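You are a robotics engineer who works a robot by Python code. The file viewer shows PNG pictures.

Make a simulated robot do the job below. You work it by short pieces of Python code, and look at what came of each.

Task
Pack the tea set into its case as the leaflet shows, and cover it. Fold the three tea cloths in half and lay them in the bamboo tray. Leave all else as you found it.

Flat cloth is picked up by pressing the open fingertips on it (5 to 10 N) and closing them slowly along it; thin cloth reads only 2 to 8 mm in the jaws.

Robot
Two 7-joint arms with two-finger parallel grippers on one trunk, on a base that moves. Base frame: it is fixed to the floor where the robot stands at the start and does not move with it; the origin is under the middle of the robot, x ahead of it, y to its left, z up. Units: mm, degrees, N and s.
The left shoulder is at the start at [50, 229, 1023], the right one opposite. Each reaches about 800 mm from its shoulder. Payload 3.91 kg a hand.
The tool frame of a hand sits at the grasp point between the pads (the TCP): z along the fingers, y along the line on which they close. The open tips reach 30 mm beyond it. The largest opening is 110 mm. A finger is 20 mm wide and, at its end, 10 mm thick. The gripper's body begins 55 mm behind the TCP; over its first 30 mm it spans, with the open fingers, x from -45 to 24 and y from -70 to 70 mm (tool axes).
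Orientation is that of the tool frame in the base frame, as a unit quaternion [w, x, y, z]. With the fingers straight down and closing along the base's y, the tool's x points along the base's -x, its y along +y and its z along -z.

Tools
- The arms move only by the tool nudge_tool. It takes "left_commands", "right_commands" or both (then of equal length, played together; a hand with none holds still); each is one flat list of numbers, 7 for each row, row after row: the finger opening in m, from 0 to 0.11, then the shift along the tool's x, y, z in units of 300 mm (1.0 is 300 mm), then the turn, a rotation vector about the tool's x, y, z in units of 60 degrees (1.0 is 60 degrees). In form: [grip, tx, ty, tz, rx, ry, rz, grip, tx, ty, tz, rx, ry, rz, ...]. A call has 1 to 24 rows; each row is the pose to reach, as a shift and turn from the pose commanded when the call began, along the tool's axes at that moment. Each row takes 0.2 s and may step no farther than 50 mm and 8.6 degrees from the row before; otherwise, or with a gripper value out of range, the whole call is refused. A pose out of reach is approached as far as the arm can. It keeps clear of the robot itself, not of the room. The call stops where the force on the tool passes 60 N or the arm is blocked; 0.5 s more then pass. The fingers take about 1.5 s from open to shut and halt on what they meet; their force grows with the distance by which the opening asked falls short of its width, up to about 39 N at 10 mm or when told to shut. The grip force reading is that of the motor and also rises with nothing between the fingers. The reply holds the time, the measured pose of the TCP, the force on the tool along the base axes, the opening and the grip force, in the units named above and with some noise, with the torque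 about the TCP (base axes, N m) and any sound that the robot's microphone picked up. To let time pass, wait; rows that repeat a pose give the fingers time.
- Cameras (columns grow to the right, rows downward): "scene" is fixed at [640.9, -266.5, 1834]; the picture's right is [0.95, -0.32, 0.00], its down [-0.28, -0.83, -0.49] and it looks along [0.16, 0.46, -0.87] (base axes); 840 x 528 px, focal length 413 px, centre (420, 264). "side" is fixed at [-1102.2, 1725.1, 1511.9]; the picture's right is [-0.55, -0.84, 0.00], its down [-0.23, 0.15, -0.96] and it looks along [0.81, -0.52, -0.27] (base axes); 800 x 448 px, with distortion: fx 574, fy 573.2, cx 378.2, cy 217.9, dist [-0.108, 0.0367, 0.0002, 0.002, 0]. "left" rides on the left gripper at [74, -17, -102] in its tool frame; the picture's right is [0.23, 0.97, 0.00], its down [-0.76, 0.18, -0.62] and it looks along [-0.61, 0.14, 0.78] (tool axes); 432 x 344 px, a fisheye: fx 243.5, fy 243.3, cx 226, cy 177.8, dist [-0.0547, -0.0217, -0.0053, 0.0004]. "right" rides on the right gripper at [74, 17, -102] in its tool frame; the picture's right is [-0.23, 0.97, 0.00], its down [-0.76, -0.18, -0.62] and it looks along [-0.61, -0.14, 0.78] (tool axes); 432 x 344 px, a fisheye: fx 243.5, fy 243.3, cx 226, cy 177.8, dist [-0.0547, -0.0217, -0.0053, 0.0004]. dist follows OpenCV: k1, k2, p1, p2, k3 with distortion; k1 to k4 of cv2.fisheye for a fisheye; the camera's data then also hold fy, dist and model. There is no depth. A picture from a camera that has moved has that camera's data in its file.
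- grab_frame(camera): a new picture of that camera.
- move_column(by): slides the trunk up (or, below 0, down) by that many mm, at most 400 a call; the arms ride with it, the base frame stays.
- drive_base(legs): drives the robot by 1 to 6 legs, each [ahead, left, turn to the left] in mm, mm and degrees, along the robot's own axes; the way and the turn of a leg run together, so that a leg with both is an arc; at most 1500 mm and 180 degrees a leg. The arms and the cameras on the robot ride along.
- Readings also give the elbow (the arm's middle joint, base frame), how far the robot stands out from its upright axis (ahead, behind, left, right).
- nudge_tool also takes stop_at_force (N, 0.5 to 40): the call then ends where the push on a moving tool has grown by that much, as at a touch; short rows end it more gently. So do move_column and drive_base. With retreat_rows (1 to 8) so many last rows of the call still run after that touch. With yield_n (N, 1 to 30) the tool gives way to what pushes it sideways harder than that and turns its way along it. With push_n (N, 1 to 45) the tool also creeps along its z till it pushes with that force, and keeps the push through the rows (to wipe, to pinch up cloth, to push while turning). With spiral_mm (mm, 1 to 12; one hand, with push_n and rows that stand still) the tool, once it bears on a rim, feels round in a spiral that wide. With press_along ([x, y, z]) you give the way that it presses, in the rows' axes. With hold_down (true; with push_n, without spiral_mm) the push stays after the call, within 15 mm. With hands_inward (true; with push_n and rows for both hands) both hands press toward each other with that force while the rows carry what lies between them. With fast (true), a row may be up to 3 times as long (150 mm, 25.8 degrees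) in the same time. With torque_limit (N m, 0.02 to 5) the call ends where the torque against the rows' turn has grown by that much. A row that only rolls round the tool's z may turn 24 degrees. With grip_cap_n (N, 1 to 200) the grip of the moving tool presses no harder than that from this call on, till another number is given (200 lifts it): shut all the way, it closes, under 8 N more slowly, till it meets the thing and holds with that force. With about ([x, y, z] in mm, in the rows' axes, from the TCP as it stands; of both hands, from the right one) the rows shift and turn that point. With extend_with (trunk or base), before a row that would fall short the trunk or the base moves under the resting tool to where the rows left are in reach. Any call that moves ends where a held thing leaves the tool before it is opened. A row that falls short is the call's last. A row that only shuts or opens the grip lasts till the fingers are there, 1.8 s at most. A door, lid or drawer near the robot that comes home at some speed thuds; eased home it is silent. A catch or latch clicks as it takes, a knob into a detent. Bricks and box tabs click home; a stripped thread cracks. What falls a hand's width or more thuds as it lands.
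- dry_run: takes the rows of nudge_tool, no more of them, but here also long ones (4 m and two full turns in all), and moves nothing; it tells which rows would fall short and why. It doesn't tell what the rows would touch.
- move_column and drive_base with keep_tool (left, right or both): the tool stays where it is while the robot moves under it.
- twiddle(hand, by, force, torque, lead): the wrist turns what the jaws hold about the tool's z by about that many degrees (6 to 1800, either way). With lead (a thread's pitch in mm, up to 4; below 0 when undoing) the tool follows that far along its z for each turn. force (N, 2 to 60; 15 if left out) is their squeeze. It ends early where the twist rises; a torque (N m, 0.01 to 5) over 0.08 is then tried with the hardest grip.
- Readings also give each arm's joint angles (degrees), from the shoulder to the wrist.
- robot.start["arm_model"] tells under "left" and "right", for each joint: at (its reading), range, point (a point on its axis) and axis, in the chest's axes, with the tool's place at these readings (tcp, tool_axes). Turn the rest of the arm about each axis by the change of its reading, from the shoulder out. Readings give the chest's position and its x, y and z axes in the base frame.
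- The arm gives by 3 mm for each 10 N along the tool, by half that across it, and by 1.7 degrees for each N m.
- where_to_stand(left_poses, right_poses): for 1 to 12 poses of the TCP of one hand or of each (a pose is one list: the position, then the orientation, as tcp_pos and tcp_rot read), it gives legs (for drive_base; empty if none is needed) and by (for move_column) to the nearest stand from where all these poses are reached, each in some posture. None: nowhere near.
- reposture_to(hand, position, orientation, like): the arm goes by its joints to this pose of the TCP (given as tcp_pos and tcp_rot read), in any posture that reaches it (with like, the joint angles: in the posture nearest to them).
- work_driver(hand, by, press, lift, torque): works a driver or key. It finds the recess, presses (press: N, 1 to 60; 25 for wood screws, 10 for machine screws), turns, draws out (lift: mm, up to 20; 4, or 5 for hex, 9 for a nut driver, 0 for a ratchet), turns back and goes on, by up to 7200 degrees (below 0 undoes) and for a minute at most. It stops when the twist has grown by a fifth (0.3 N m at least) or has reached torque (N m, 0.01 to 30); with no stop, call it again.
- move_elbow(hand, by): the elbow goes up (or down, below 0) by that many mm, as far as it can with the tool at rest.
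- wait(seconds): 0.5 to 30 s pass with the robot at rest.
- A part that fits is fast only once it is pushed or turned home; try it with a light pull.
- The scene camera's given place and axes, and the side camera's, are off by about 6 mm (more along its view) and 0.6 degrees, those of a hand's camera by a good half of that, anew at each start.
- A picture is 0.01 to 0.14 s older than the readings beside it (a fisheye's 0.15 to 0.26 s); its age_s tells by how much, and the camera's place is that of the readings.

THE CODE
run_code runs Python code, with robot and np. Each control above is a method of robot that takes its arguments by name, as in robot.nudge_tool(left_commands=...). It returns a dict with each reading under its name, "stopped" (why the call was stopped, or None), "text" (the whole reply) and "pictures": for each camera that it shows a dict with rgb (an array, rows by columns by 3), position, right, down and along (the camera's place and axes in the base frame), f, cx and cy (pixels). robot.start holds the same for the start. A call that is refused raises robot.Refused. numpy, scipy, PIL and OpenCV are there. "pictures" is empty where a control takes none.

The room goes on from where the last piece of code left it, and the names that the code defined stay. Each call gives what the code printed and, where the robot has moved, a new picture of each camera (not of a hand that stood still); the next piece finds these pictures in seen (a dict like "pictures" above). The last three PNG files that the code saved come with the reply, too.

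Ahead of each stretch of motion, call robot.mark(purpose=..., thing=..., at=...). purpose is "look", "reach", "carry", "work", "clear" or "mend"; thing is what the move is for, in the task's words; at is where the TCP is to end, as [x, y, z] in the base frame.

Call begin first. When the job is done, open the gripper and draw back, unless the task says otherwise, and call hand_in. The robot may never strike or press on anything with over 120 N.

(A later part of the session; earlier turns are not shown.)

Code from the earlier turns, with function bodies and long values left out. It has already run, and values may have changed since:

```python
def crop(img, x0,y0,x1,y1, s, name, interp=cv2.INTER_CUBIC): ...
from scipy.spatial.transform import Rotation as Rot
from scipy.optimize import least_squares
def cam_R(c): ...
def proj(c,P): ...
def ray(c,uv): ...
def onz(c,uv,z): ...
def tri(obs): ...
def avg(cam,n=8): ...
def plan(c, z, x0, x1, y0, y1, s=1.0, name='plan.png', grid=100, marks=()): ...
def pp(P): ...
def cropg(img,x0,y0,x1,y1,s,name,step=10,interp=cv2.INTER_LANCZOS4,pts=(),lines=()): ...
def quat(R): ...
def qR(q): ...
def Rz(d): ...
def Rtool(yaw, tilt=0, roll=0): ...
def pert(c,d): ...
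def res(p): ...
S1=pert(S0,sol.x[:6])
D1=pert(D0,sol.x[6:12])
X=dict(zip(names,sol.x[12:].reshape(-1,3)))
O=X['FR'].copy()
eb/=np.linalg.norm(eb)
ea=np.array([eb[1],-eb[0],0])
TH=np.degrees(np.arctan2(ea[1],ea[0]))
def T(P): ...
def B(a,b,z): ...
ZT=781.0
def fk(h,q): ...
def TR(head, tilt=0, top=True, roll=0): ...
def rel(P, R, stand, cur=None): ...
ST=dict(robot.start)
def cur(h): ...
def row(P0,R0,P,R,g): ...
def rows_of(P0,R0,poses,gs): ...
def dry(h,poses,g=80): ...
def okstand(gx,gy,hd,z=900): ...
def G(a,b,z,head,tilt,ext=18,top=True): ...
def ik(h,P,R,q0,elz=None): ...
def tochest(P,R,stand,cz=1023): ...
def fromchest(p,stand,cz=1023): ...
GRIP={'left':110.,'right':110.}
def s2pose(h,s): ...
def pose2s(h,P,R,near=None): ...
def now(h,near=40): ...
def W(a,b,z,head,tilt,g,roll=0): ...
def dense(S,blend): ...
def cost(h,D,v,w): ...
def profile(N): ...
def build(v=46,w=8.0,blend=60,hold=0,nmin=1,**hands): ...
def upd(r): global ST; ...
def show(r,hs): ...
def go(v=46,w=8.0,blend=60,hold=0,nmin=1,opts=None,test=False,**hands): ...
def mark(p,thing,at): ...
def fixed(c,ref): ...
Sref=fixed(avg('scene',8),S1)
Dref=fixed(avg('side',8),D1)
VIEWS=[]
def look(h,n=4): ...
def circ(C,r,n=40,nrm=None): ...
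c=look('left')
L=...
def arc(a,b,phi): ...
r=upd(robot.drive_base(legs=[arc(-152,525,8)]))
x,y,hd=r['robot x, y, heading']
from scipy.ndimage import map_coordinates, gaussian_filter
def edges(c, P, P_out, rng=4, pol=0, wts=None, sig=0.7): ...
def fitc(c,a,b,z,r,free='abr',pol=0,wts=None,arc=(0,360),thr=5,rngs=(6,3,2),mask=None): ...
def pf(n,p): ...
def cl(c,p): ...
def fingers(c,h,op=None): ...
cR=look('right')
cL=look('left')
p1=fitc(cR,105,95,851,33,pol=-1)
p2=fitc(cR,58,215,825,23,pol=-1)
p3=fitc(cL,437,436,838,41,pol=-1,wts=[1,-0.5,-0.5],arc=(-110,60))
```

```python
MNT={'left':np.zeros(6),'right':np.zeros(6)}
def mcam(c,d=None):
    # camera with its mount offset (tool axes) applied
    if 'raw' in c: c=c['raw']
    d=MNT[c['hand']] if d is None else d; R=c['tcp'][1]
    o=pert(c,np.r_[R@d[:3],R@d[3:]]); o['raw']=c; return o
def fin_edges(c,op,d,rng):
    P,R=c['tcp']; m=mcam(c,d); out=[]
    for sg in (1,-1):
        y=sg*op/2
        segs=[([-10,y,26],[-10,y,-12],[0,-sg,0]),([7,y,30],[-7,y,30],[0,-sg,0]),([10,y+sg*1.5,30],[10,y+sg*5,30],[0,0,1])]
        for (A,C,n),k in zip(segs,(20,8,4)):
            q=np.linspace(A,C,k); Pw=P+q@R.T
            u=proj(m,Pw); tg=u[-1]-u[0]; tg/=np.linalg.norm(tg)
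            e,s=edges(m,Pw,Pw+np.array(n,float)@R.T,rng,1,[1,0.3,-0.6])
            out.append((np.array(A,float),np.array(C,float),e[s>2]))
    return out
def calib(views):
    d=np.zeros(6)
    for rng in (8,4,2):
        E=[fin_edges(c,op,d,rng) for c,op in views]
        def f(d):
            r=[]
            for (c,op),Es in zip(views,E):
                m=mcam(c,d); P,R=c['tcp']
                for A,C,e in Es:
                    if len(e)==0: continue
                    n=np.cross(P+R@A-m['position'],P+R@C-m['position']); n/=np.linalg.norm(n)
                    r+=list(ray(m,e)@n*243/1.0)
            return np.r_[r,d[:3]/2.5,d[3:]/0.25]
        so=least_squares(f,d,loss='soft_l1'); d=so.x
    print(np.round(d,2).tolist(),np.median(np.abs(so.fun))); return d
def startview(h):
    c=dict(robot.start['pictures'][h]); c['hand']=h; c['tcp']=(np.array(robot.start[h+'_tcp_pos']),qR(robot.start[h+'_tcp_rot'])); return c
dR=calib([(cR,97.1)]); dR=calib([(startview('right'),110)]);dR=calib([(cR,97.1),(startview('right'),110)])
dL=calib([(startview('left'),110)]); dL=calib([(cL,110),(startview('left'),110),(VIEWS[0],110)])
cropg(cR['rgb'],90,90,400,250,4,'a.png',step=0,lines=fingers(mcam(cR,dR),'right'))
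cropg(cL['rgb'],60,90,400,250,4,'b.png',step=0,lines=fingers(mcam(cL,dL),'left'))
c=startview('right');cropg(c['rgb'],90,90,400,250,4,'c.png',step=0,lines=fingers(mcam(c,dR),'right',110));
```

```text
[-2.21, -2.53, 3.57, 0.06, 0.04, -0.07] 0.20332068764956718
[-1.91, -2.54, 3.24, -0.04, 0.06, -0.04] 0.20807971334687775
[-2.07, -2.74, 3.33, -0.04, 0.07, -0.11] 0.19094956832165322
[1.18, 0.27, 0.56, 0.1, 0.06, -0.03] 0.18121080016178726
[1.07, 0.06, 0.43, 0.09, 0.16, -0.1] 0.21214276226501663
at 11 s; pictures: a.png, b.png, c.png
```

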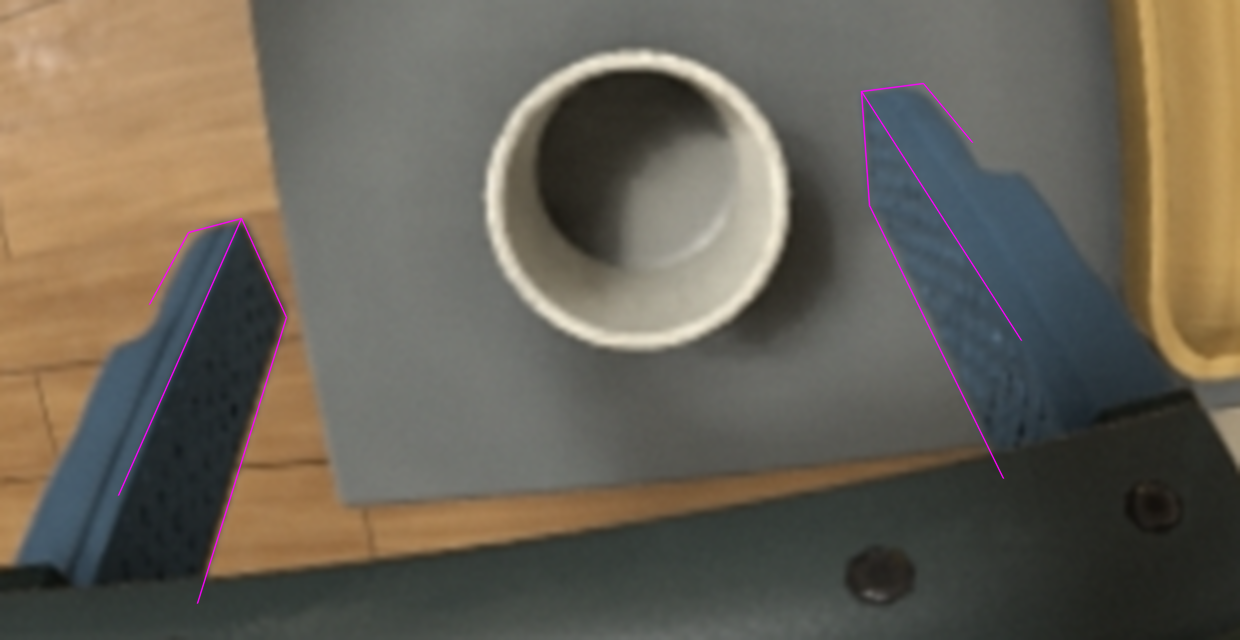

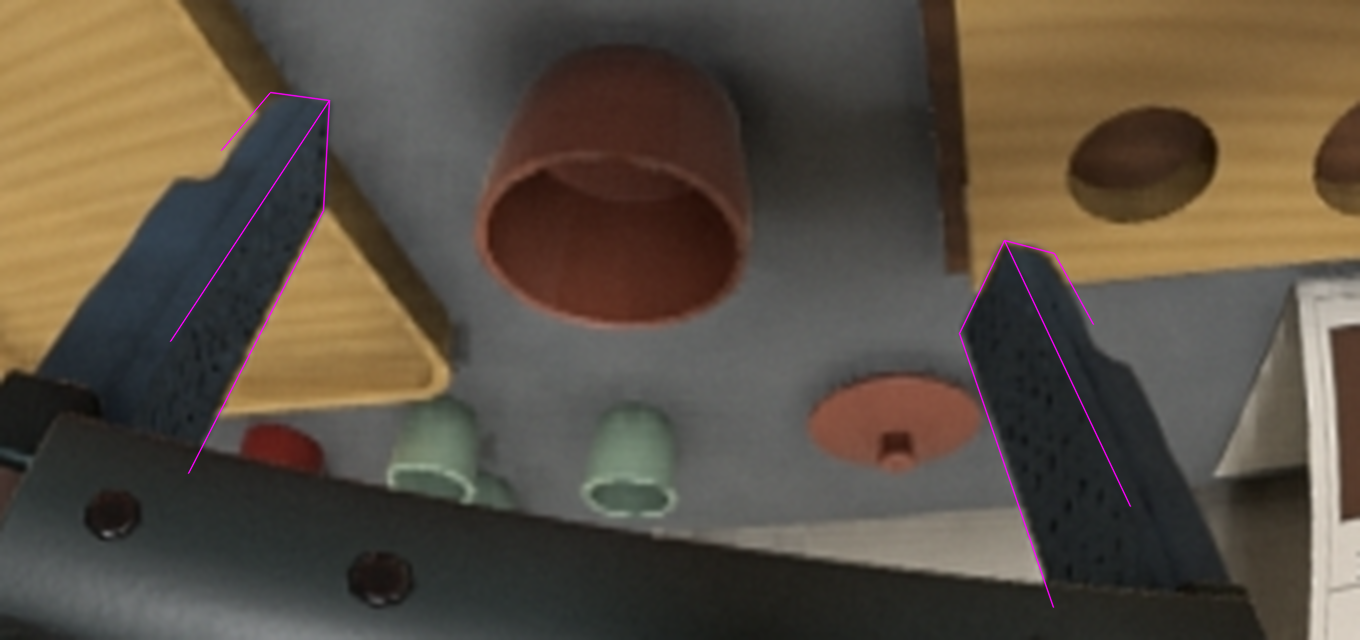

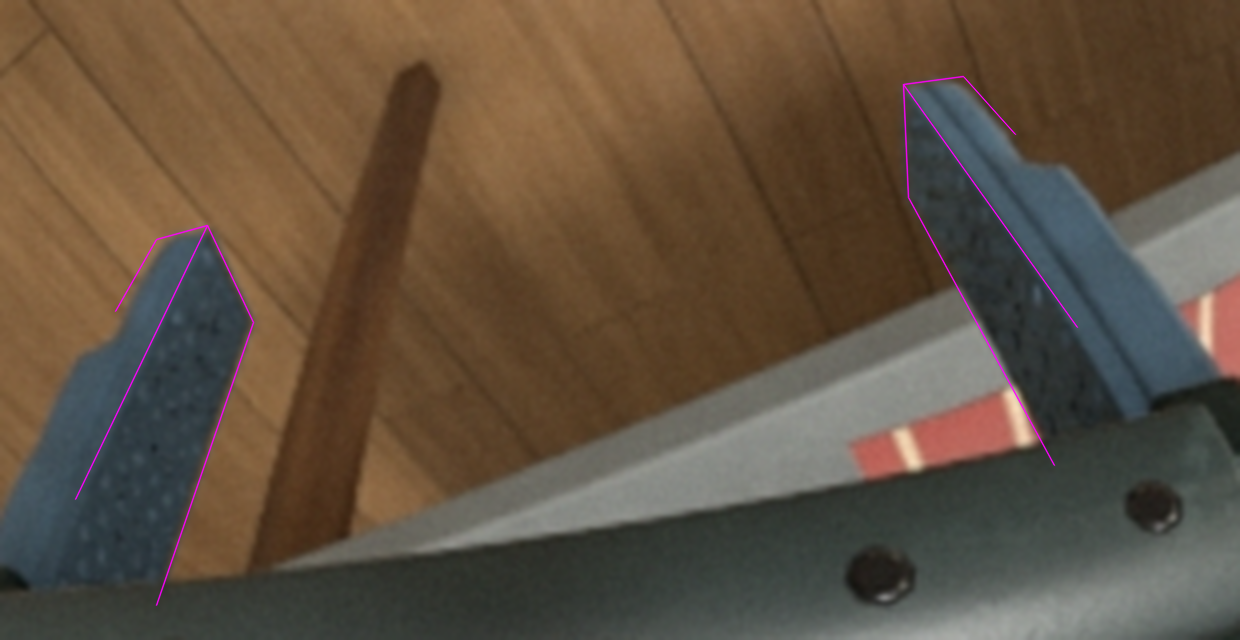

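```python
MNT['right']=dR; MNT['left']=dL
ZW=804.4
W0={'pot':(464.5,824,39),'pit':(464.3,714,32),'cad':(464.5,610.8,27)}
W0.update({f'c{k}':(361.4,583.8+54.1*k,21.5) for k in range(6)})
for k,(a,b,r) in W0.items():
    p=fitc(Sref,a,b,ZW,r,pol=1,wts=[1,1,0],rngs=(3,2,1.5)); pf(k,p)
for k,(a,b,z,r,w) in dict(pot=(437,436,839,41,None),pitcher=(105,95,852,33,None),E=(58,215,825.6,23,None),D=(65,323,825.6,23,None),stra=(170,268,803,34,None),lid=(647,511,790,42,[1,-.5,-.5]),caddy=(634,154.5,854,27,[1,1,-2]),A=(634,379,825.6,23,None),Bc=(610.6,280,825.6,23,None),C=(697,264,825.6,23,None)).items():
    p=fitc(Sref,a,b,z,r,pol=-1,wts=w,rngs=(3,2,1.5)); pf(k,p)
mR=mcam(cR); mL=mcam(cL)
for z in (850,852):
    p1=fitc(mR,105,95,z,33,pol=-1); pf('pitcher',p1)
p2=fitc(mR,58,215,825.6,23,pol=-1); pf('E',p2)
p3=fitc(mL,437,436,839,41,pol=-1,wts=[1,-0.5,-0.5],arc=(-110,60)); pf('pot',p3)
for k in ('c0','c1','c2','cad','pit'):
    a,b,r=W0[k]; p=fitc(mL,a+3,b-6,ZW,r,pol=1,wts=[1,1,0],rngs=(4,3,2)); pf(k,p)
cropg(Dref['rgb'],440,195,530,240,14,'a.png',step=5)
cropg(VIEWS[0]['rgb'],215,125,380,240,8,'b.png',step=0);
```

```text
pot {'a': 464.73, 'b': 824.3, 'z': 804.4, 'r': 39.64, 'n': 70, 'mad': 0.32}
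pit {'a': 464.48, 'b': 713.76, 'z': 804.4, 'r': 32.52, 'n': 70, 'mad': 0.23}
cad {'a': 464.75, 'b': 610.65, 'z': 804.4, 'r': 27.74, 'n': 67, 'mad': 0.27}
c0 {'a': 361.51, 'b': 583.78, 'z': 804.4, 'r': 21.75, 'n': 70, 'mad': 0.19}
c1 {'a': 361.55, 'b': 638.18, 'z': 804.4, 'r': 21.65, 'n': 72, 'mad': 0.27}
c2 {'a': 361.71, 'b': 692.2, 'z': 804.4, 'r': 21.57, 'n': 72, 'mad': 0.31}
c3 {'a': 362.05, 'b': 746.44, 'z': 804.4, 'r': 21.67, 'n': 71, 'mad': 0.37}
c4 {'a': 361.73, 'b': 800.69, 'z': 804.4, 'r': 21.68, 'n': 72, 'mad': 0.28}
c5 {'a': 361.57, 'b': 854.72, 'z': 804.4, 'r': 21.51, 'n': 71, 'mad': 0.27}
pot {'a': 438.12, 'b': 437.59, 'z': 839, 'r': 43.12, 'n': 48, 'mad': 0.32}
pitcher {'a': 105.6, 'b': 95.41, 'z': 852, 'r': 32.5, 'n': 72, 'mad': 0.19}
E {'a': 57.98, 'b': 215.93, 'z': 825.6, 'r': 23.5, 'n': 72, 'mad': 0.22}
D {'a': 65.04, 'b': 323.54, 'z': 825.6, 'r': 23.71, 'n': 72, 'mad': 0.24}
stra {'a': 175.55, 'b': 268.33, 'z': 803, 'r': 34.28, 'n': 72, 'mad': 0.21}
lid {'a': 645.31, 'b': 509.67, 'z': 790, 'r': 42.83, 'n': 69, 'mad': 0.28}
caddy {'a': 633.71, 'b': 154.26, 'z': 854, 'r': 27.32, 'n': 72, 'mad': 0.31}
A {'a': 633.96, 'b': 379.89, 'z': 825.6, 'r': 24.16, 'n': 65, 'mad': 0.32}
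Bc {'a': 610.85, 'b': 280.6, 'z': 825.6, 'r': 24.09, 'n': 70, 'mad': 0.3}
C {'a': 696.55, 'b': 264.43, 'z': 825.6, 'r': 24.08, 'n': 68, 'mad': 0.28}
pitcher {'a': 108.28, 'b': 91.43, 'z': 850, 'r': 31.6, 'n': 72, 'mad': 0.01}
pitcher {'a': 108.29, 'b': 91.72, 'z': 852, 'r': 31.28, 'n': 72, 'mad': 0.01}
E {'a': 60.71, 'b': 209.82, 'z': 825.6, 'r': 22.9, 'n': 72, 'mad': 0.02}
pot {'a': 434.16, 'b': 435.56, 'z': 839, 'r': 40.32, 'n': 72, 'mad': 0.01}
c0 {'a': 362.3, 'b': 577.09, 'z': 804.4, 'r': 21.54, 'n': 72, 'mad': 0.01}
c1 {'a': 362.46, 'b': 629.57, 'z': 804.4, 'r': 21.48, 'n': 72, 'mad': 0.0}
c2 {'a': 362.58, 'b': 682.1, 'z': 804.4, 'r': 21.47, 'n': 72, 'mad': 0.02}
cad {'a': 461.48, 'b': 602.56, 'z': 804.4, 'r': 27.04, 'n': 72, 'mad': 0.01}
pit {'a': 461.75, 'b': 702.28, 'z': 804.4, 'r': 31.81, 'n': 72, 'mad': 0.04}
at 11 s; pictures: a.png, b.png
```

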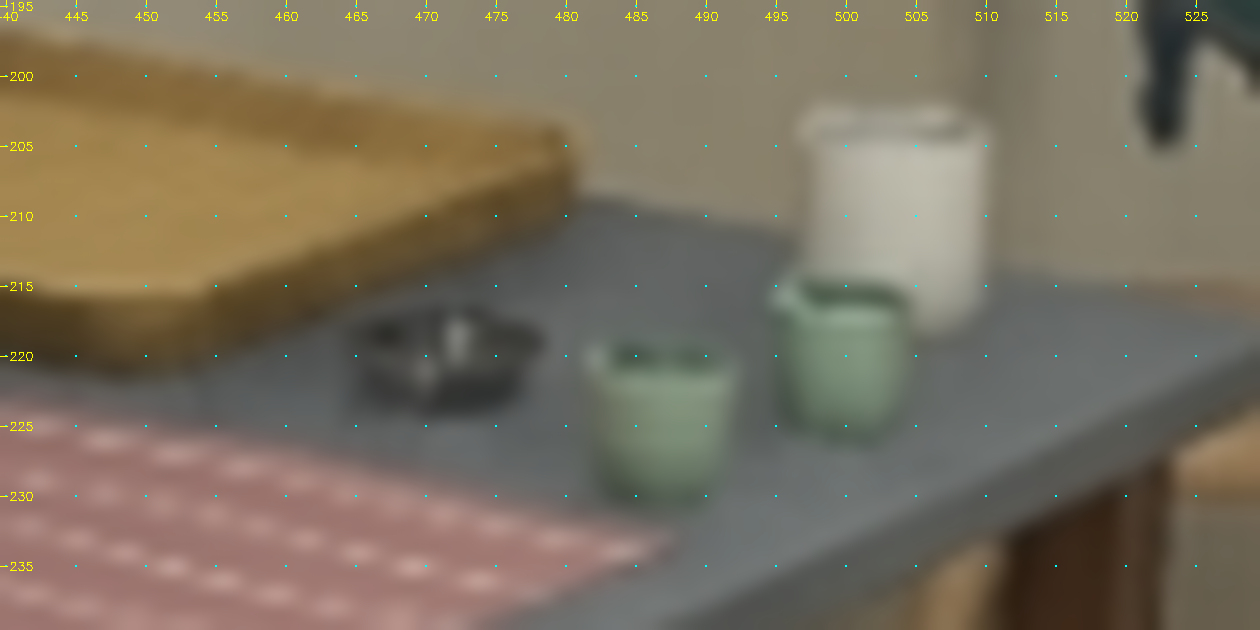

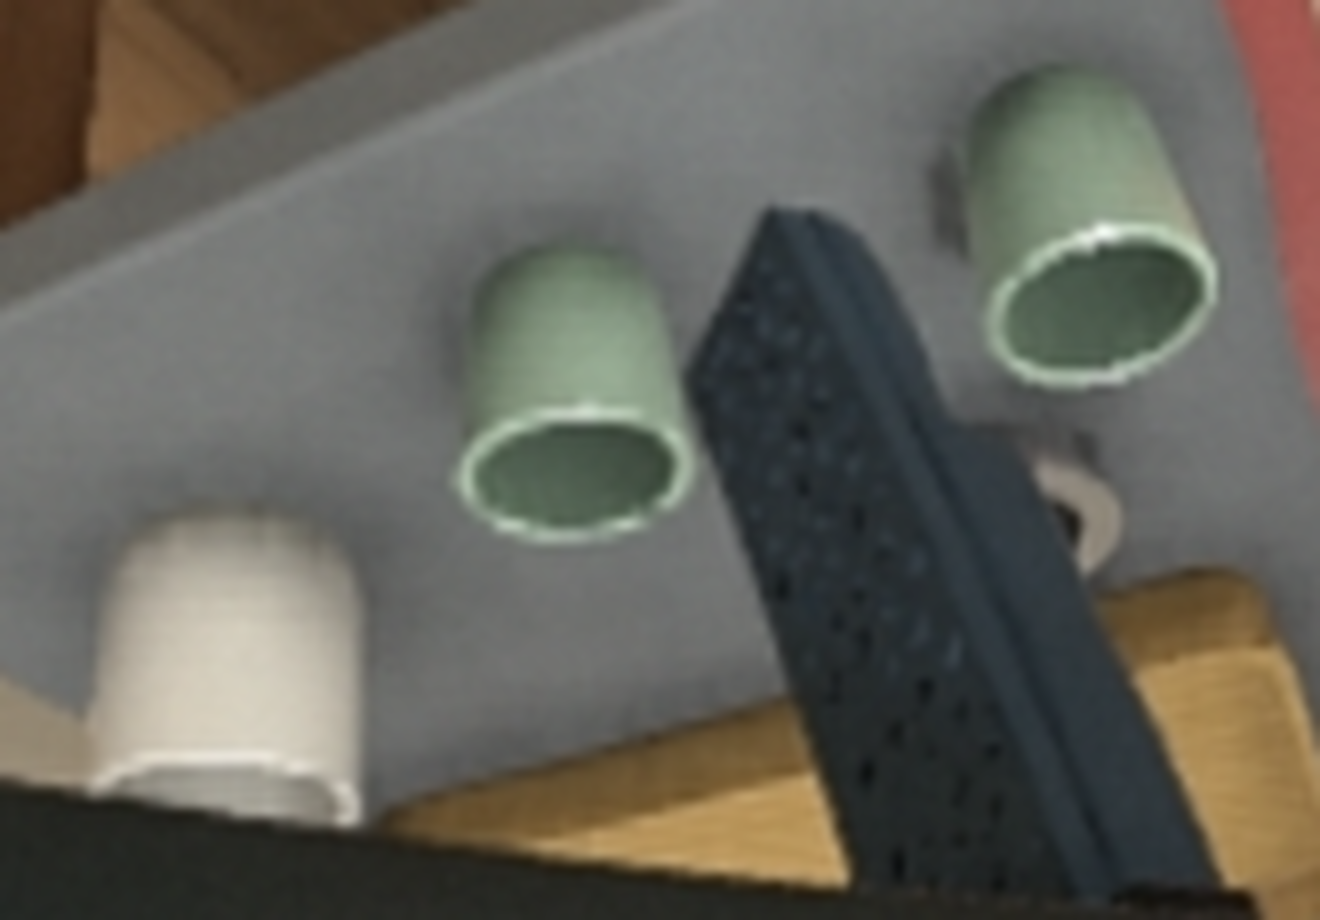

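```python
def edges(c,P,P_out,rng=4,pol=0,wts=None,sig=0.6):
    im=gaussian_filter(c['rgb'].astype(float),(sig,sig,0))
    u=proj(c,P); n=proj(c,P_out)-u; n/=np.linalg.norm(n,axis=1)[:,None]
    t=np.arange(-rng,rng+.01,0.25); pts=u[:,None,:]+t[None,:,None]*n[:,None,:]
    v=np.stack([map_coordinates(im[...,k],[pts[...,1],pts[...,0]],order=3,mode='nearest') for k in range(3)],-1)
    g=np.gradient(v,axis=1)*4; w=np.array(wts or [1,1,1],float)
    s=np.linalg.norm(g,axis=-1) if pol==0 else pol*(g@w)/np.linalg.norm(w)
    k=s.argmax(1); Hh,Ww=c['rgb'].shape[:2]
    ok=(k>0)&(k<len(t)-1)&(u[:,0]>3)&(u[:,0]<Ww-3)&(u[:,1]>3)&(u[:,1]<Hh-3)
    if c.get('model')=='fisheye': ok&=np.hypot(u[:,0]-c['cx'],u[:,1]-c['cy'])<232
    kk=np.clip(k,1,len(t)-2); i=np.arange(len(u)); y0,y1,y2=s[i,kk-1],s[i,kk],s[i,kk+1]
    off=np.clip(0.5*(y0-y2)/np.minimum(y0-2*y1+y2,-1e-9),-1,1)*0.25
    return u+(t[kk]+off)[:,None]*n, s.max(1)*ok
WELL={'pot':(464.7,824.3,39.8),'pit':(464.7,713.8,32.6),'cad':(464.7,610.7,27.8)}
WELL.update({f'c{k}':(361.7,583.85+54.2*k,21.8) for k in range(6)})
CC=np.array([419.5,719.3])
def cpt(x,ab):
    th=np.radians(x[3]); M=np.array([[np.cos(th),-np.sin(th)],[np.sin(th),np.cos(th)]])
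    return (np.array(ab)-CC)@M.T+CC+x[:2]
def bodymask(h):
    if h=='right': return lambda e: e[:,1]<np.interp(e[:,0],[60,90,200,330,385,420],[232,232,226,200,180,180])
    return lambda e: e[:,1]<np.interp(e[:,0],[40,70,150,260,360,432],[180,183,205,226,232,232])
def fitcase(c,keys,x0=(0,0,0,0),rngs=(7,4,2),name=None,mask=None,rect=True):
    x=np.array(x0,float); an=np.radians(np.arange(0,360,6)); d2=np.c_[np.cos(an),np.sin(an)]
    B2=lambda ab,z: O+ab[:,:1]*ea+ab[:,1:]*eb+np.array([0,0,z])
    for rng in rngs:
        E={}
        for k in keys:
            a,b,r=WELL[k]; ctr=cpt(x,[a,b])
            e,s=edges(c,B2(ctr+d2*r,ZW+x[2]),B2(ctr+d2*(r+1),ZW+x[2]),rng,1,[1,0.8,-0.8]); ok=s>4
            if 'hand' in c: ok&=bodymask(c['hand'])(e)
            if mask is not None: ok&=mask(e)
            if ok.sum()>5: E[k]=e[ok]
        def f(y):
            r=[]
            for k,e in E.items():
                Q=T(onz(c,e,ZW+y[2]))[:,:2]; r+=list(np.linalg.norm(Q-cpt(y,WELL[k][:2]),axis=1)-WELL[k][2]-y[4])
            return np.r_[r,y[4]*2]
        so=least_squares(f,np.r_[x[:4],0],loss='cauchy',f_scale=0.4 if rng<5 else 1.5); x=so.x
    print('case',np.round(x,2).tolist(),'n',int((abs(so.fun)<0.8).sum()),'of',len(so.fun),'mad',round(float(np.median(abs(so.fun))),2))
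    c['caselines']=[proj(c,B2(cpt(x,WELL[k][:2])+np.vstack([d2,d2[:1]])*WELL[k][2],ZW+x[2])) for k in WELL]
    if name: cropg(c['rgb'],0,0,432,260,3,name,step=0,lines=c['caselines'])
    return x
xL=fitcase(mL,['c0','c1','c2','c3','cad','pit'],(2,-6,0,0),name='a.png')
for z in (839,836,833):
    p3=fitc(mL,437,436,z,41,pol=-1,wts=[1,-0.5,-0.5],arc=(-110,60)); pf('pot',p3)
# table height in the right camera from the pitcher - cup E spacing and the table's corner
for dz in (0,-2,-4,-6):
    p1=fitc(mR,105,95,852+dz,33,pol=-1); p2=fitc(mR,58,215,825.6+dz,23,pol=-1)
    print(dz,round(p1['r'],2),round(p2['r'],2),np.hypot(p1['a']-p2['a'],p1['b']-p2['b']).round(1),'ref',np.hypot(105.6-58,215.9-95.4).round(1),T(onz(mR,[[175.5,215.5]],ZT+dz)),np.array([p1['a'],p1['b'],p2['a'],p2['b']]))
```

```text
case [5.53, -4.84, -7.77, -0.21, 0.4] n 315 of 323 mad 0.16
pot {'a': 434.26, 'b': 435.51, 'z': 839, 'r': 40.25, 'n': 72, 'mad': 0.2}
pot {'a': 437.57, 'b': 434.07, 'z': 836, 'r': 40.91, 'n': 72, 'mad': 0.2}
pot {'a': 440.87, 'b': 432.63, 'z': 833, 'r': 41.58, 'n': 72, 'mad': 0.2}
0 31.29 22.88 127.3 ref 129.6 [[  5.8  -2.4 781. ]] [108.3  91.7  60.7 209.8]
-2 31.61 23.09 128.5 ref 129.6 [[  5.   -3.3 779. ]] [108.3  91.4  60.3 210.6]
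-4 31.92 23.29 129.7 ref 129.6 [[  4.2  -4.2 777. ]] [108.3  91.1  59.8 211.4]
-6 32.24 23.5 130.8 ref 129.6 [[  3.4  -5.1 775. ]] [108.2  90.9  59.4 212.2]
at 11 s; pictures: a.png
```

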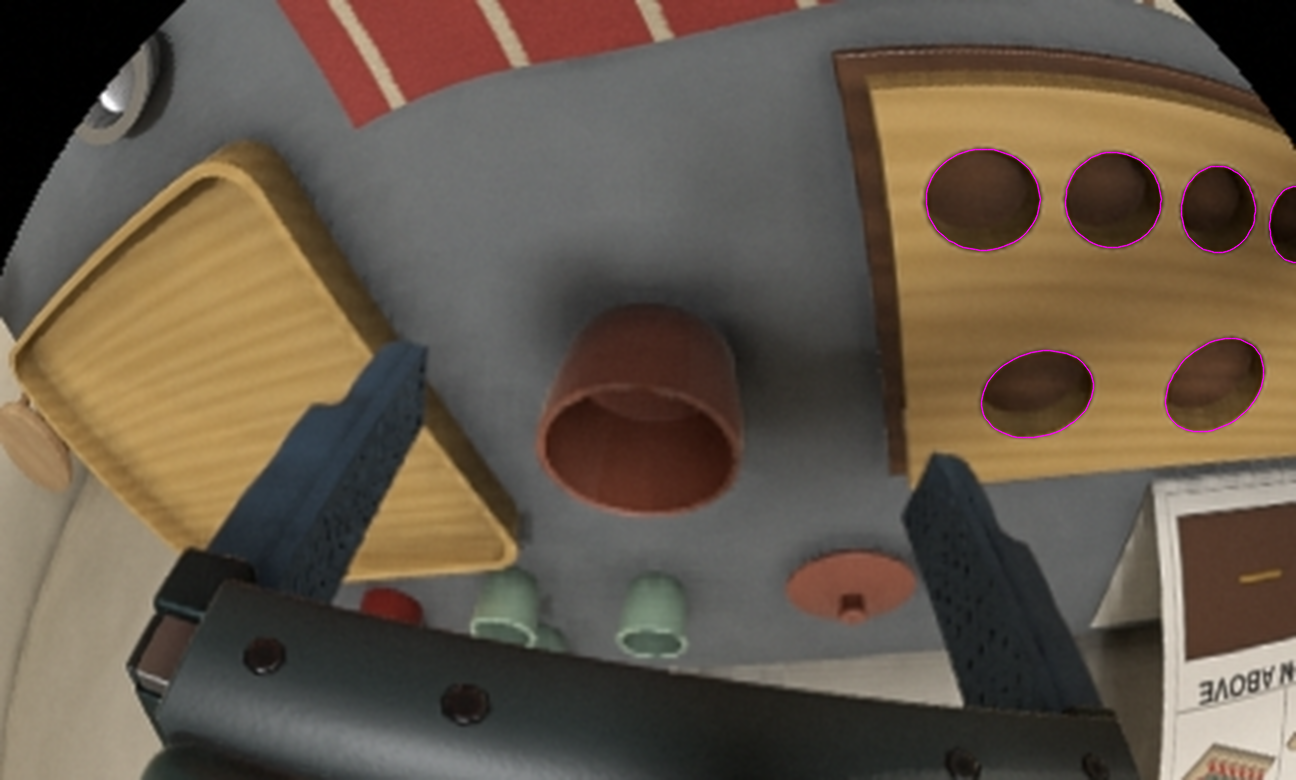

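```python
def go(v=46,w=8.0,blend=60,hold=0,nmin=1,opts=None,test=False,then=None,first=None,**hands):
    b=build(v,w,blend,hold,nmin,**hands); cmd={}
    for h in b:
        rows=list(b[h][1])
        if then is not None: rows+=[then.get(h,b[h][0][-1][6])/1000]+rows[-6:]
        if first is not None: rows=[first.get(h,GRIP[h])/1000]+[0.]*6+rows
        cmd[h+'_commands']=rows
    n=len(rows)//7
    d=robot.dry_run(**cmd)['text'] if n<=24 else 'too many rows'
    if test or 'every row is in reach' not in d:
        print(n,'rows:',d)
        if not test: raise RuntimeError('not run')
        return b
    r=upd(robot.nudge_tool(**cmd,**(opts or {})))
    for h in b: GRIP[h]=float(cmd[h+'_commands'][-7]*1000)
    show(r,b); return r
_look=look
def look(h,n=4): return mcam(_look(h,n))
gp=W(442,432,814,-28,18,106); gq=W(108.3,91,831,95,22,86)
mark('reach','teapot and pitcher',s2pose('left',gp)[0])
r=go(v=30,left=[W(438,434,872,-28,18,110),gp],right=[W(108.3,91,880,95,22,90),gq],blend=40,hold=1,then=dict(left=0,right=0),opts=dict(grip_cap_n=18))
cR=look('right'); cL=look('left')
cropg(cR['rgb'],60,40,400,260,3,'a.png',step=0,lines=[proj(cR,circ(B(108.3,91,847.5),32))])
cropg(cL['rgb'],60,40,400,260,3,'b.png',step=0,lines=[proj(cL,circ(B(442,432,831.5),41.8))]);
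```

```text
left G [442.4 432.5 813.8 -27.8  18.    0.1] F [-0.8, 2.0, 0.4] open 83.0 gf 19.2 elbow [ 157.3  657.8 1021.9] q [90.0, -22.3, -94.4, 30.0, 88.3, -70.7, 17.7]
right G [108.6  90.9 831.2  94.9  22.1  -0.1] F [-0.5, 0.3, -1.5] open 62.1 gf 15.1 elbow [-185.6   10.7 1017.9] q [91.9, 122.3, -90.8, 118.7, -68.4, 91.2, -90.3]
t 14.5 stopped: None {}
at 15 s; pictures: scene, right, left, side, a.png, b.png
```

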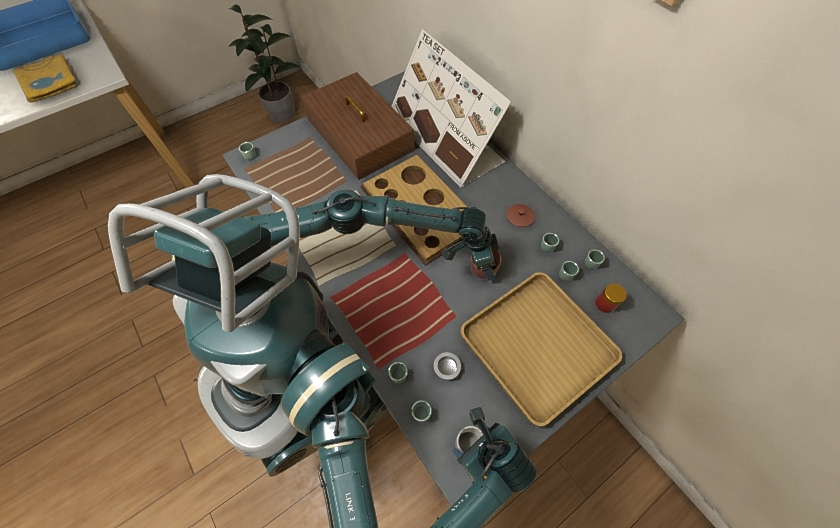

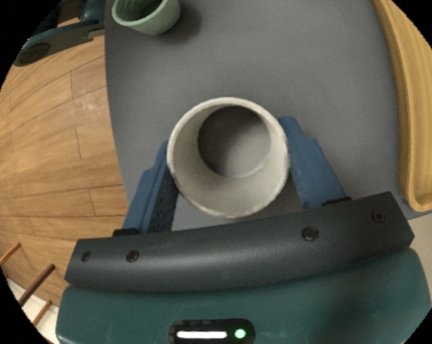

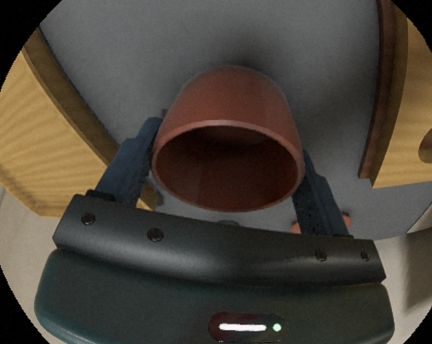

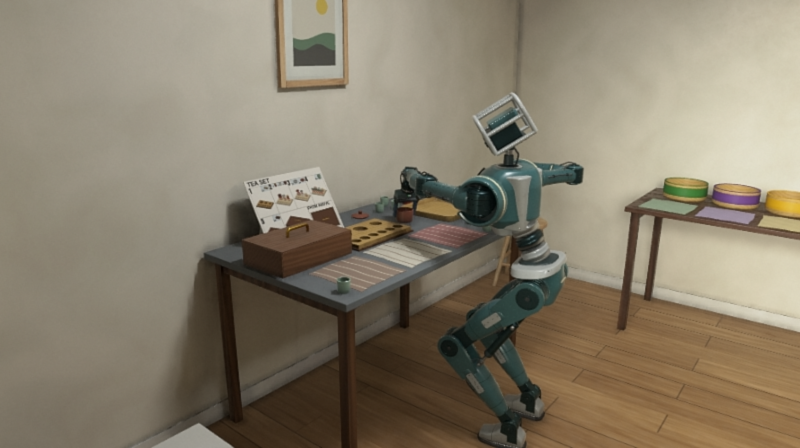

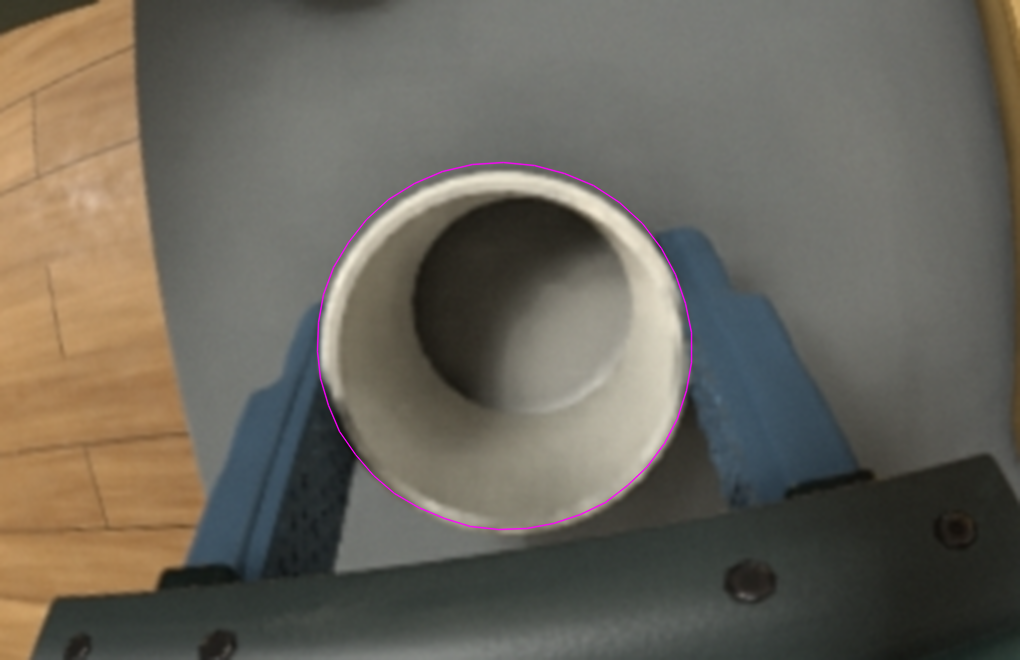

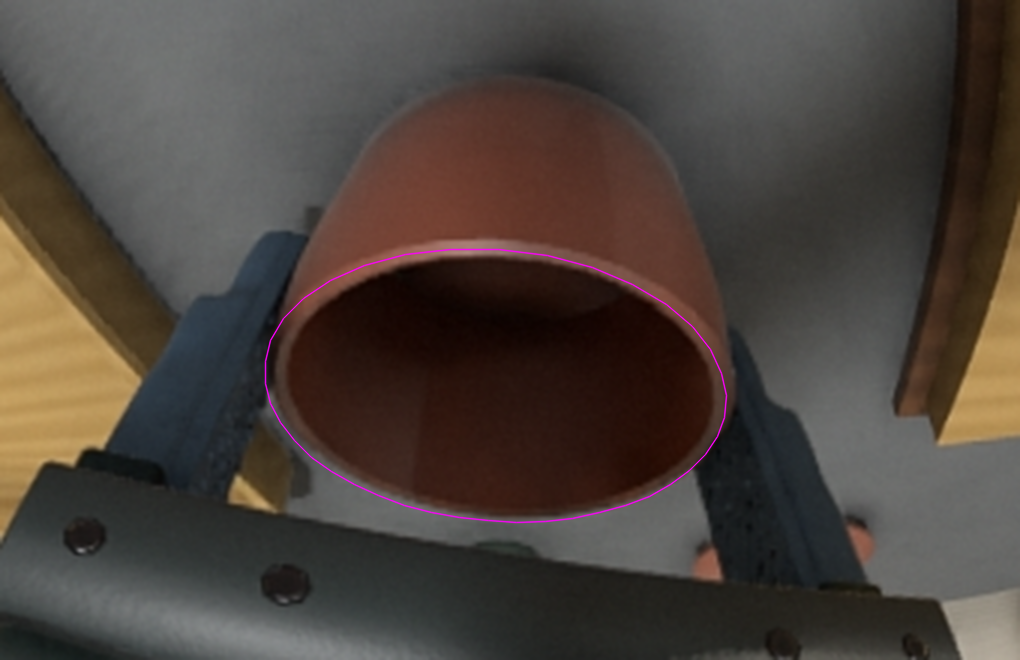

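```python
def fit3(c,a,b,z,r,pol=-1,wts=None,rngs=(6,3,2),freeR=False,tilt=True,mask=None,thr=3,sigt=10):
    x=np.array([a,b,z,0,0,r],float); an=np.radians(np.arange(0,360,4))
    def frame(x):
        M=Rot.from_rotvec(np.radians(x[3])*ea+np.radians(x[4])*eb).as_matrix(); return B(*x[:3]),M@ea,M@eb,M[:,2]
    for rng in rngs:
        C,u,v,n=frame(x); d=np.cos(an)[:,None]*u+np.sin(an)[:,None]*v
        e,s=edges(c,C+d*x[5],C+d*(x[5]+1),rng,pol,wts); ok=s>thr
        if 'hand' in c: ok&=bodymask(c['hand'])(e)
        if mask is not None: ok&=mask(e)
        e=e[ok]; dr=ray(c,e); p=np.array(c['position'])
        def f(y):
            C,u,v,n=frame(y); Q=p+dr*(((C-p)@n)/(dr@n))[:,None]
            return np.r_[np.linalg.norm(Q-C,axis=1)-y[5],y[3:5]/(sigt if tilt else 0.01),(y[5]-r)*(0.01 if freeR else 100),(y[2]-z)*(100 if freeR else 0.01)]
        so=least_squares(f,x,loss='cauchy',f_scale=0.3 if rng<5 else 1); x=so.x
    C,u,v,n=frame(x); c['line']=proj(c,C+(np.cos(np.r_[an,0])[:,None]*u+np.sin(np.r_[an,0])[:,None]*v)*x[5])
    print('circle',np.round(x,2).tolist(),'n',int((abs(so.fun[:-4])<0.5).sum()),'of',len(e),'mad',round(float(np.median(abs(so.fun[:-4]))),2)); return x
xq=fit3(cR,108.3,91,847.5,32,tilt=False); fit3(cR,108.3,91,847.5,32)
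xp=fit3(cL,442,432,831.5,41.8,wts=[1,-.3,-.3],tilt=False); fit3(cL,442,432,831.5,41.8,wts=[1,-.3,-.3])
fit3(cL,442,432,831.5,38.5,pol=1,wts=[1,.5,.5],tilt=False)
def inhand(h,x): P,R=cur(h); return R.T@(B(*x[:3])-P)
print(inhand('right',xq),inhand('left',xp))
HQ=inhand('right',xq); HP=inhand('left',xp)
hp=W(467,819,868,0,18,0)
mark('carry','teapot',s2pose('left',hp)[0])
r=go(v=42,blend=50,left=[W(442,433,885,-28,18,0),W(462,760,890,-5,18,0),hp],right=[W(108.6,91,915,95,22,0),W(270,330,915,78,22,0)])
cL=look('left'); xL=fitcase(cL,['c3','c4','c5','pit','pot'],(4,-5,-7,0),name='a.png')
```

```text
circle [108.33, 89.51, 845.98, 0.0, -0.0, 32.0] n 66 of 80 mad 0.09
circle [108.08, 89.57, 845.99, 1.0, -3.89, 32.0] n 73 of 84 mad 0.14
circle [441.01, 433.48, 830.97, 0.0, 0.0, 41.8] n 41 of 52 mad 0.21
circle [442.01, 433.6, 830.9, 0.2, -1.49, 41.8] n 38 of 51 mad 0.21
circle [438.82, 434.62, 833.75, -0.0, -0.0, 38.5] n 51 of 69 mad 0.28
[ 4.2 -0.4  3.8] [-3.7  0.2  1.1]
left G [468.4 818.  867.8  -0.3  17.6  -0.1] F [-0.4, 0.6, -0.9] open 83.0 gf 19.4 elbow [ 122.9  921.3 1059.1] q [97.6, 28.3, -96.5, 60.2, 90.1, -74.6, 24.3]
right G [268.8 330.6 914.6  78.2  21.9   0.3] F [-0.3, 0.1, -2.8] open 62.1 gf 14.9 elbow [  71.8   28.3 1031. ] q [90.8, 73.0, -74.2, 119.3, -72.8, 84.2, -22.4]
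t 17.9 stopped: None {}
case [3.1, -1.47, -8.66, -0.2, 0.39] n 112 of 116 mad 0.12
at 18 s; pictures: scene, right, left, side, a.png
```

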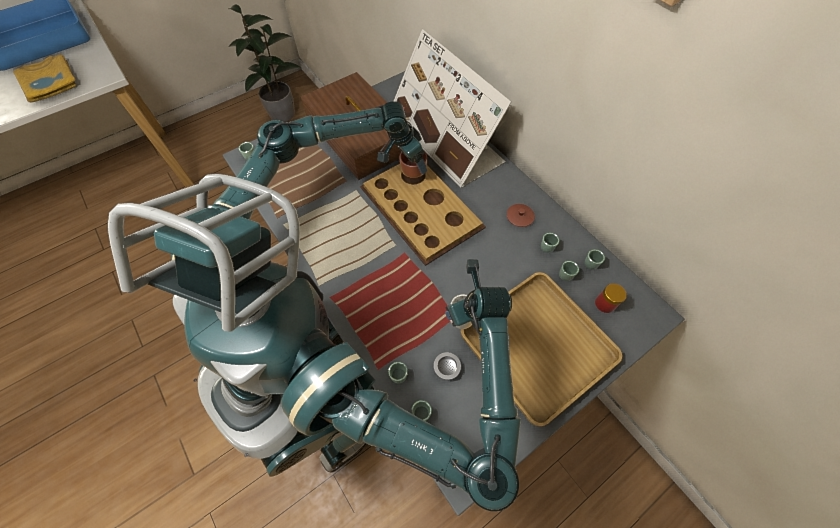

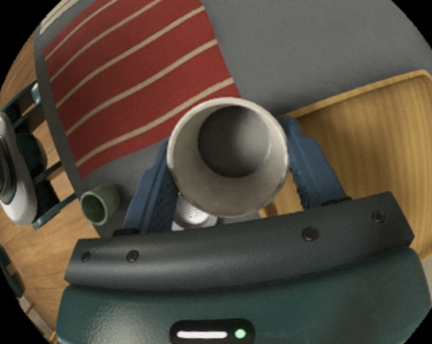

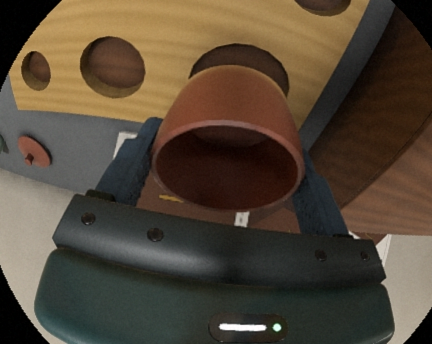

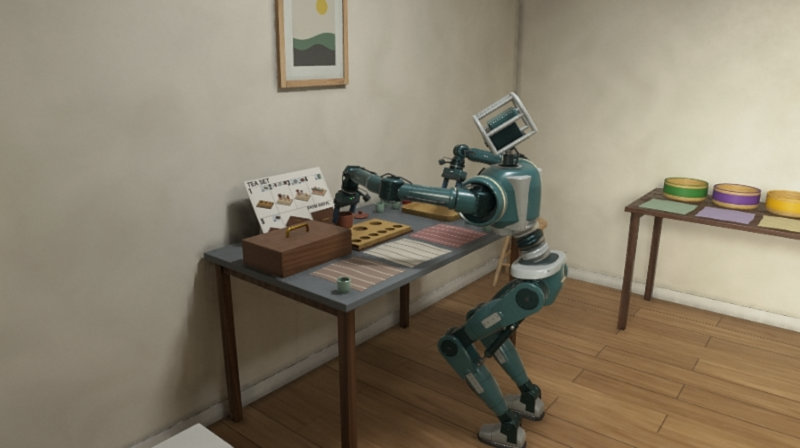

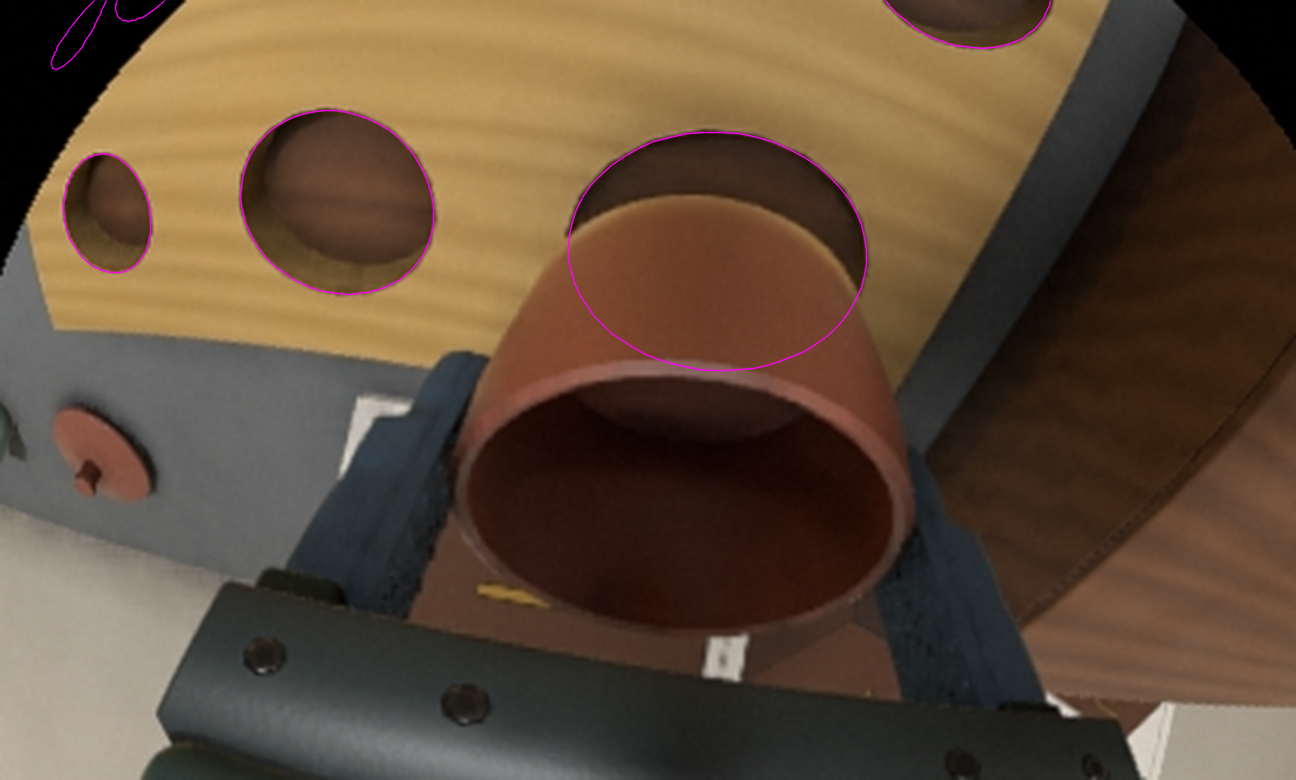

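```python
xp=fit3(cL,467,818,885,42,wts=[1,-.3,-.3],tilt=False); print(inhand('left',xp),HP)
fit3(cL,467,818,885,38.7,pol=1,wts=[1,.5,.5],tilt=False)
wp=cpt(xL,WELL['pot'][:2]); print(wp)
tg=W(wp[0]+1.2,wp[1],817,0,18,0); t1=tg.copy(); t1[2]=848
mark('carry','teapot',s2pose('left',tg)[0])
r=go(v=5,blend=8,left=[t1,tg],opts=dict(stop_at_force=4)); print(r['text'][:400])
```

```text
circle [466.93, 818.41, 884.8, -0.0, 0.0, 42.0] n 28 of 36 mad 0.22
[-3.7  0.4  1.4] [-3.7  0.2  1.1]
circle [468.02, 818.63, 883.61, -0.0, 0.0, 38.7] n 81 of 86 mad 0.15
[468.2 822.7]
left G [469.3 822.8 821.3   0.   18.4   0.2] F [0.6, 0.1, 0.6] open 83.0 gf 19.7 elbow [ 122.   925.7 1036.1] q [92.9, 29.3, -96.9, 61.3, 86.8, -69.8, 25.8]
t 21.0 stopped: stopped in row 12 (left hand): the force on the tool changed by as much as was asked; the commanded pose now lies on the row's line, as far along as the tool got {}
clock: 21.0
left_tcp_pos: [904.8, 599.3, 838.4]
left_tcp_rot: [0.158, -0.146, 0.976, 0.025]
left_wrist_force: [0.6, 0.1, 0.6]
left_wrist_torque: [0.01, 0.03, -0.02]
left_opening: 83.0
left_grip_force: 19.7
left_joint angles: [92.9, 29.3, -96.9, 61.3, 86.8, -69.8, 25.8]
left_elbow: [548.0, 598.0, 1036.1]
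right_tcp_pos: [862.9, 64.9, 931.3]
right_tcp_rot: [-0.142, 0.662, 0.725, 0.126]
right_wrist_fo
at 21 s; pictures: scene, left, side
```

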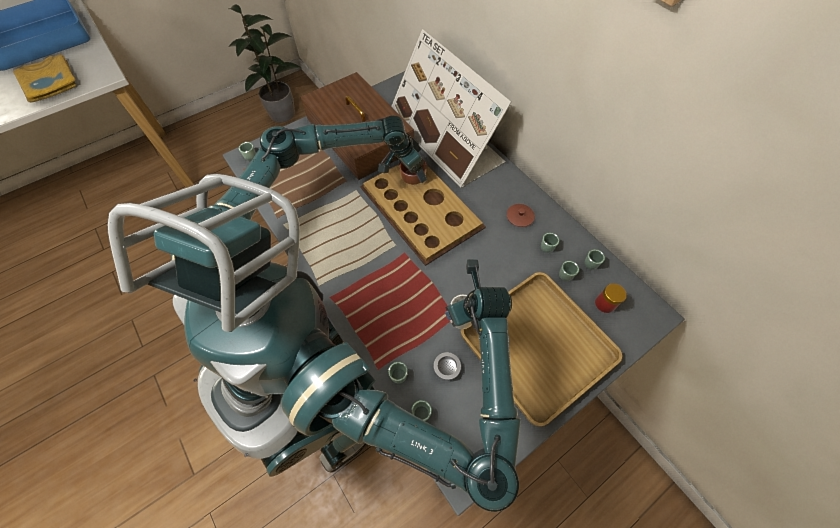

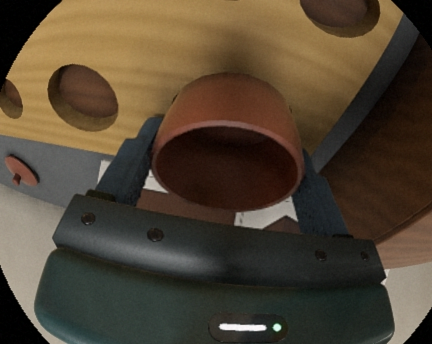

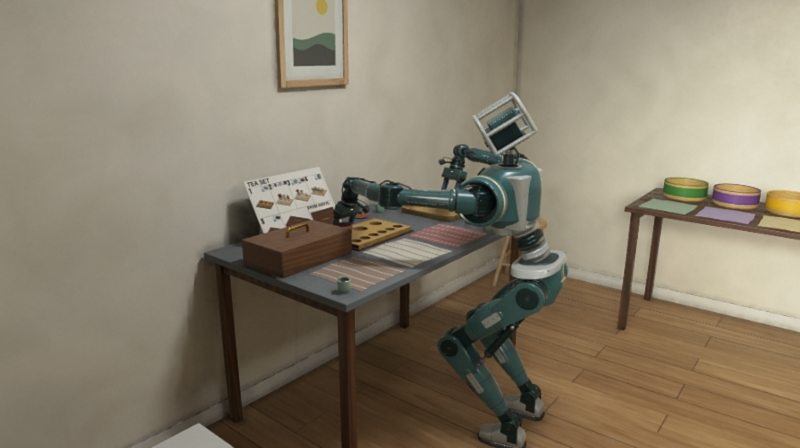

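```python
mark('carry','pitcher',G(467,712,882,50,22)[0])
s=now('left')
r=go(v=44,blend=60,first=dict(left=104,right=0),left=[W(s[0]-10,s[1],900,0,18,104),W(260,880,930,-30,8,85),W(14,1053,905,-67,0,70)],right=[W(420,600,915,58,22,0),W(467,712,882,50,22,0)])
cR=look('right'); xR=fitcase(cR,['c0','c1','c2','c3','c4','cad'],(3,-3,-5,0),name='a.png')
s=now('right'); xq=fit3(cR,*T(cur('right')[0]+cur('right')[1]@HQ),32,tilt=False); print(inhand('right',xq),HQ); fit3(cR,*xq[:3],32)
```

```text
left G [  13.9 1052.8  905.6  -66.7    0.1   -0.3] F [-0.8, 2.2, 0.0] open 70.5 gf 0.1 elbow [-267.2 1037.4 1011. ] q [100.1, 110.7, -79.1, 118.3, 97.0, -109.8, -66.0]
right G [467.6 711.7 882.1  50.   22.   -0.3] F [-0.5, 0.3, -3.2] open 62.1 gf 15.3 elbow [ 196.3  450.4 1047.1] q [94.3, -17.2, -83.6, 21.3, -92.2, 73.7, -3.7]
t 25.6 stopped: None {}
case [-1.02, -2.64, -6.66, 0.26, 0.41] n 102 of 105 mad 0.08
circle [466.28, 711.88, 893.85, 0.0, 0.0, 32.0] n 45 of 58 mad 0.19
[ 3.7 -1.1  6.8] [ 4.2 -0.4  3.8]
circle [467.32, 710.63, 896.98, 8.76, 12.07, 32.0] n 56 of 63 mad 0.18
at 26 s; pictures: scene, right, left, side, a.png
```

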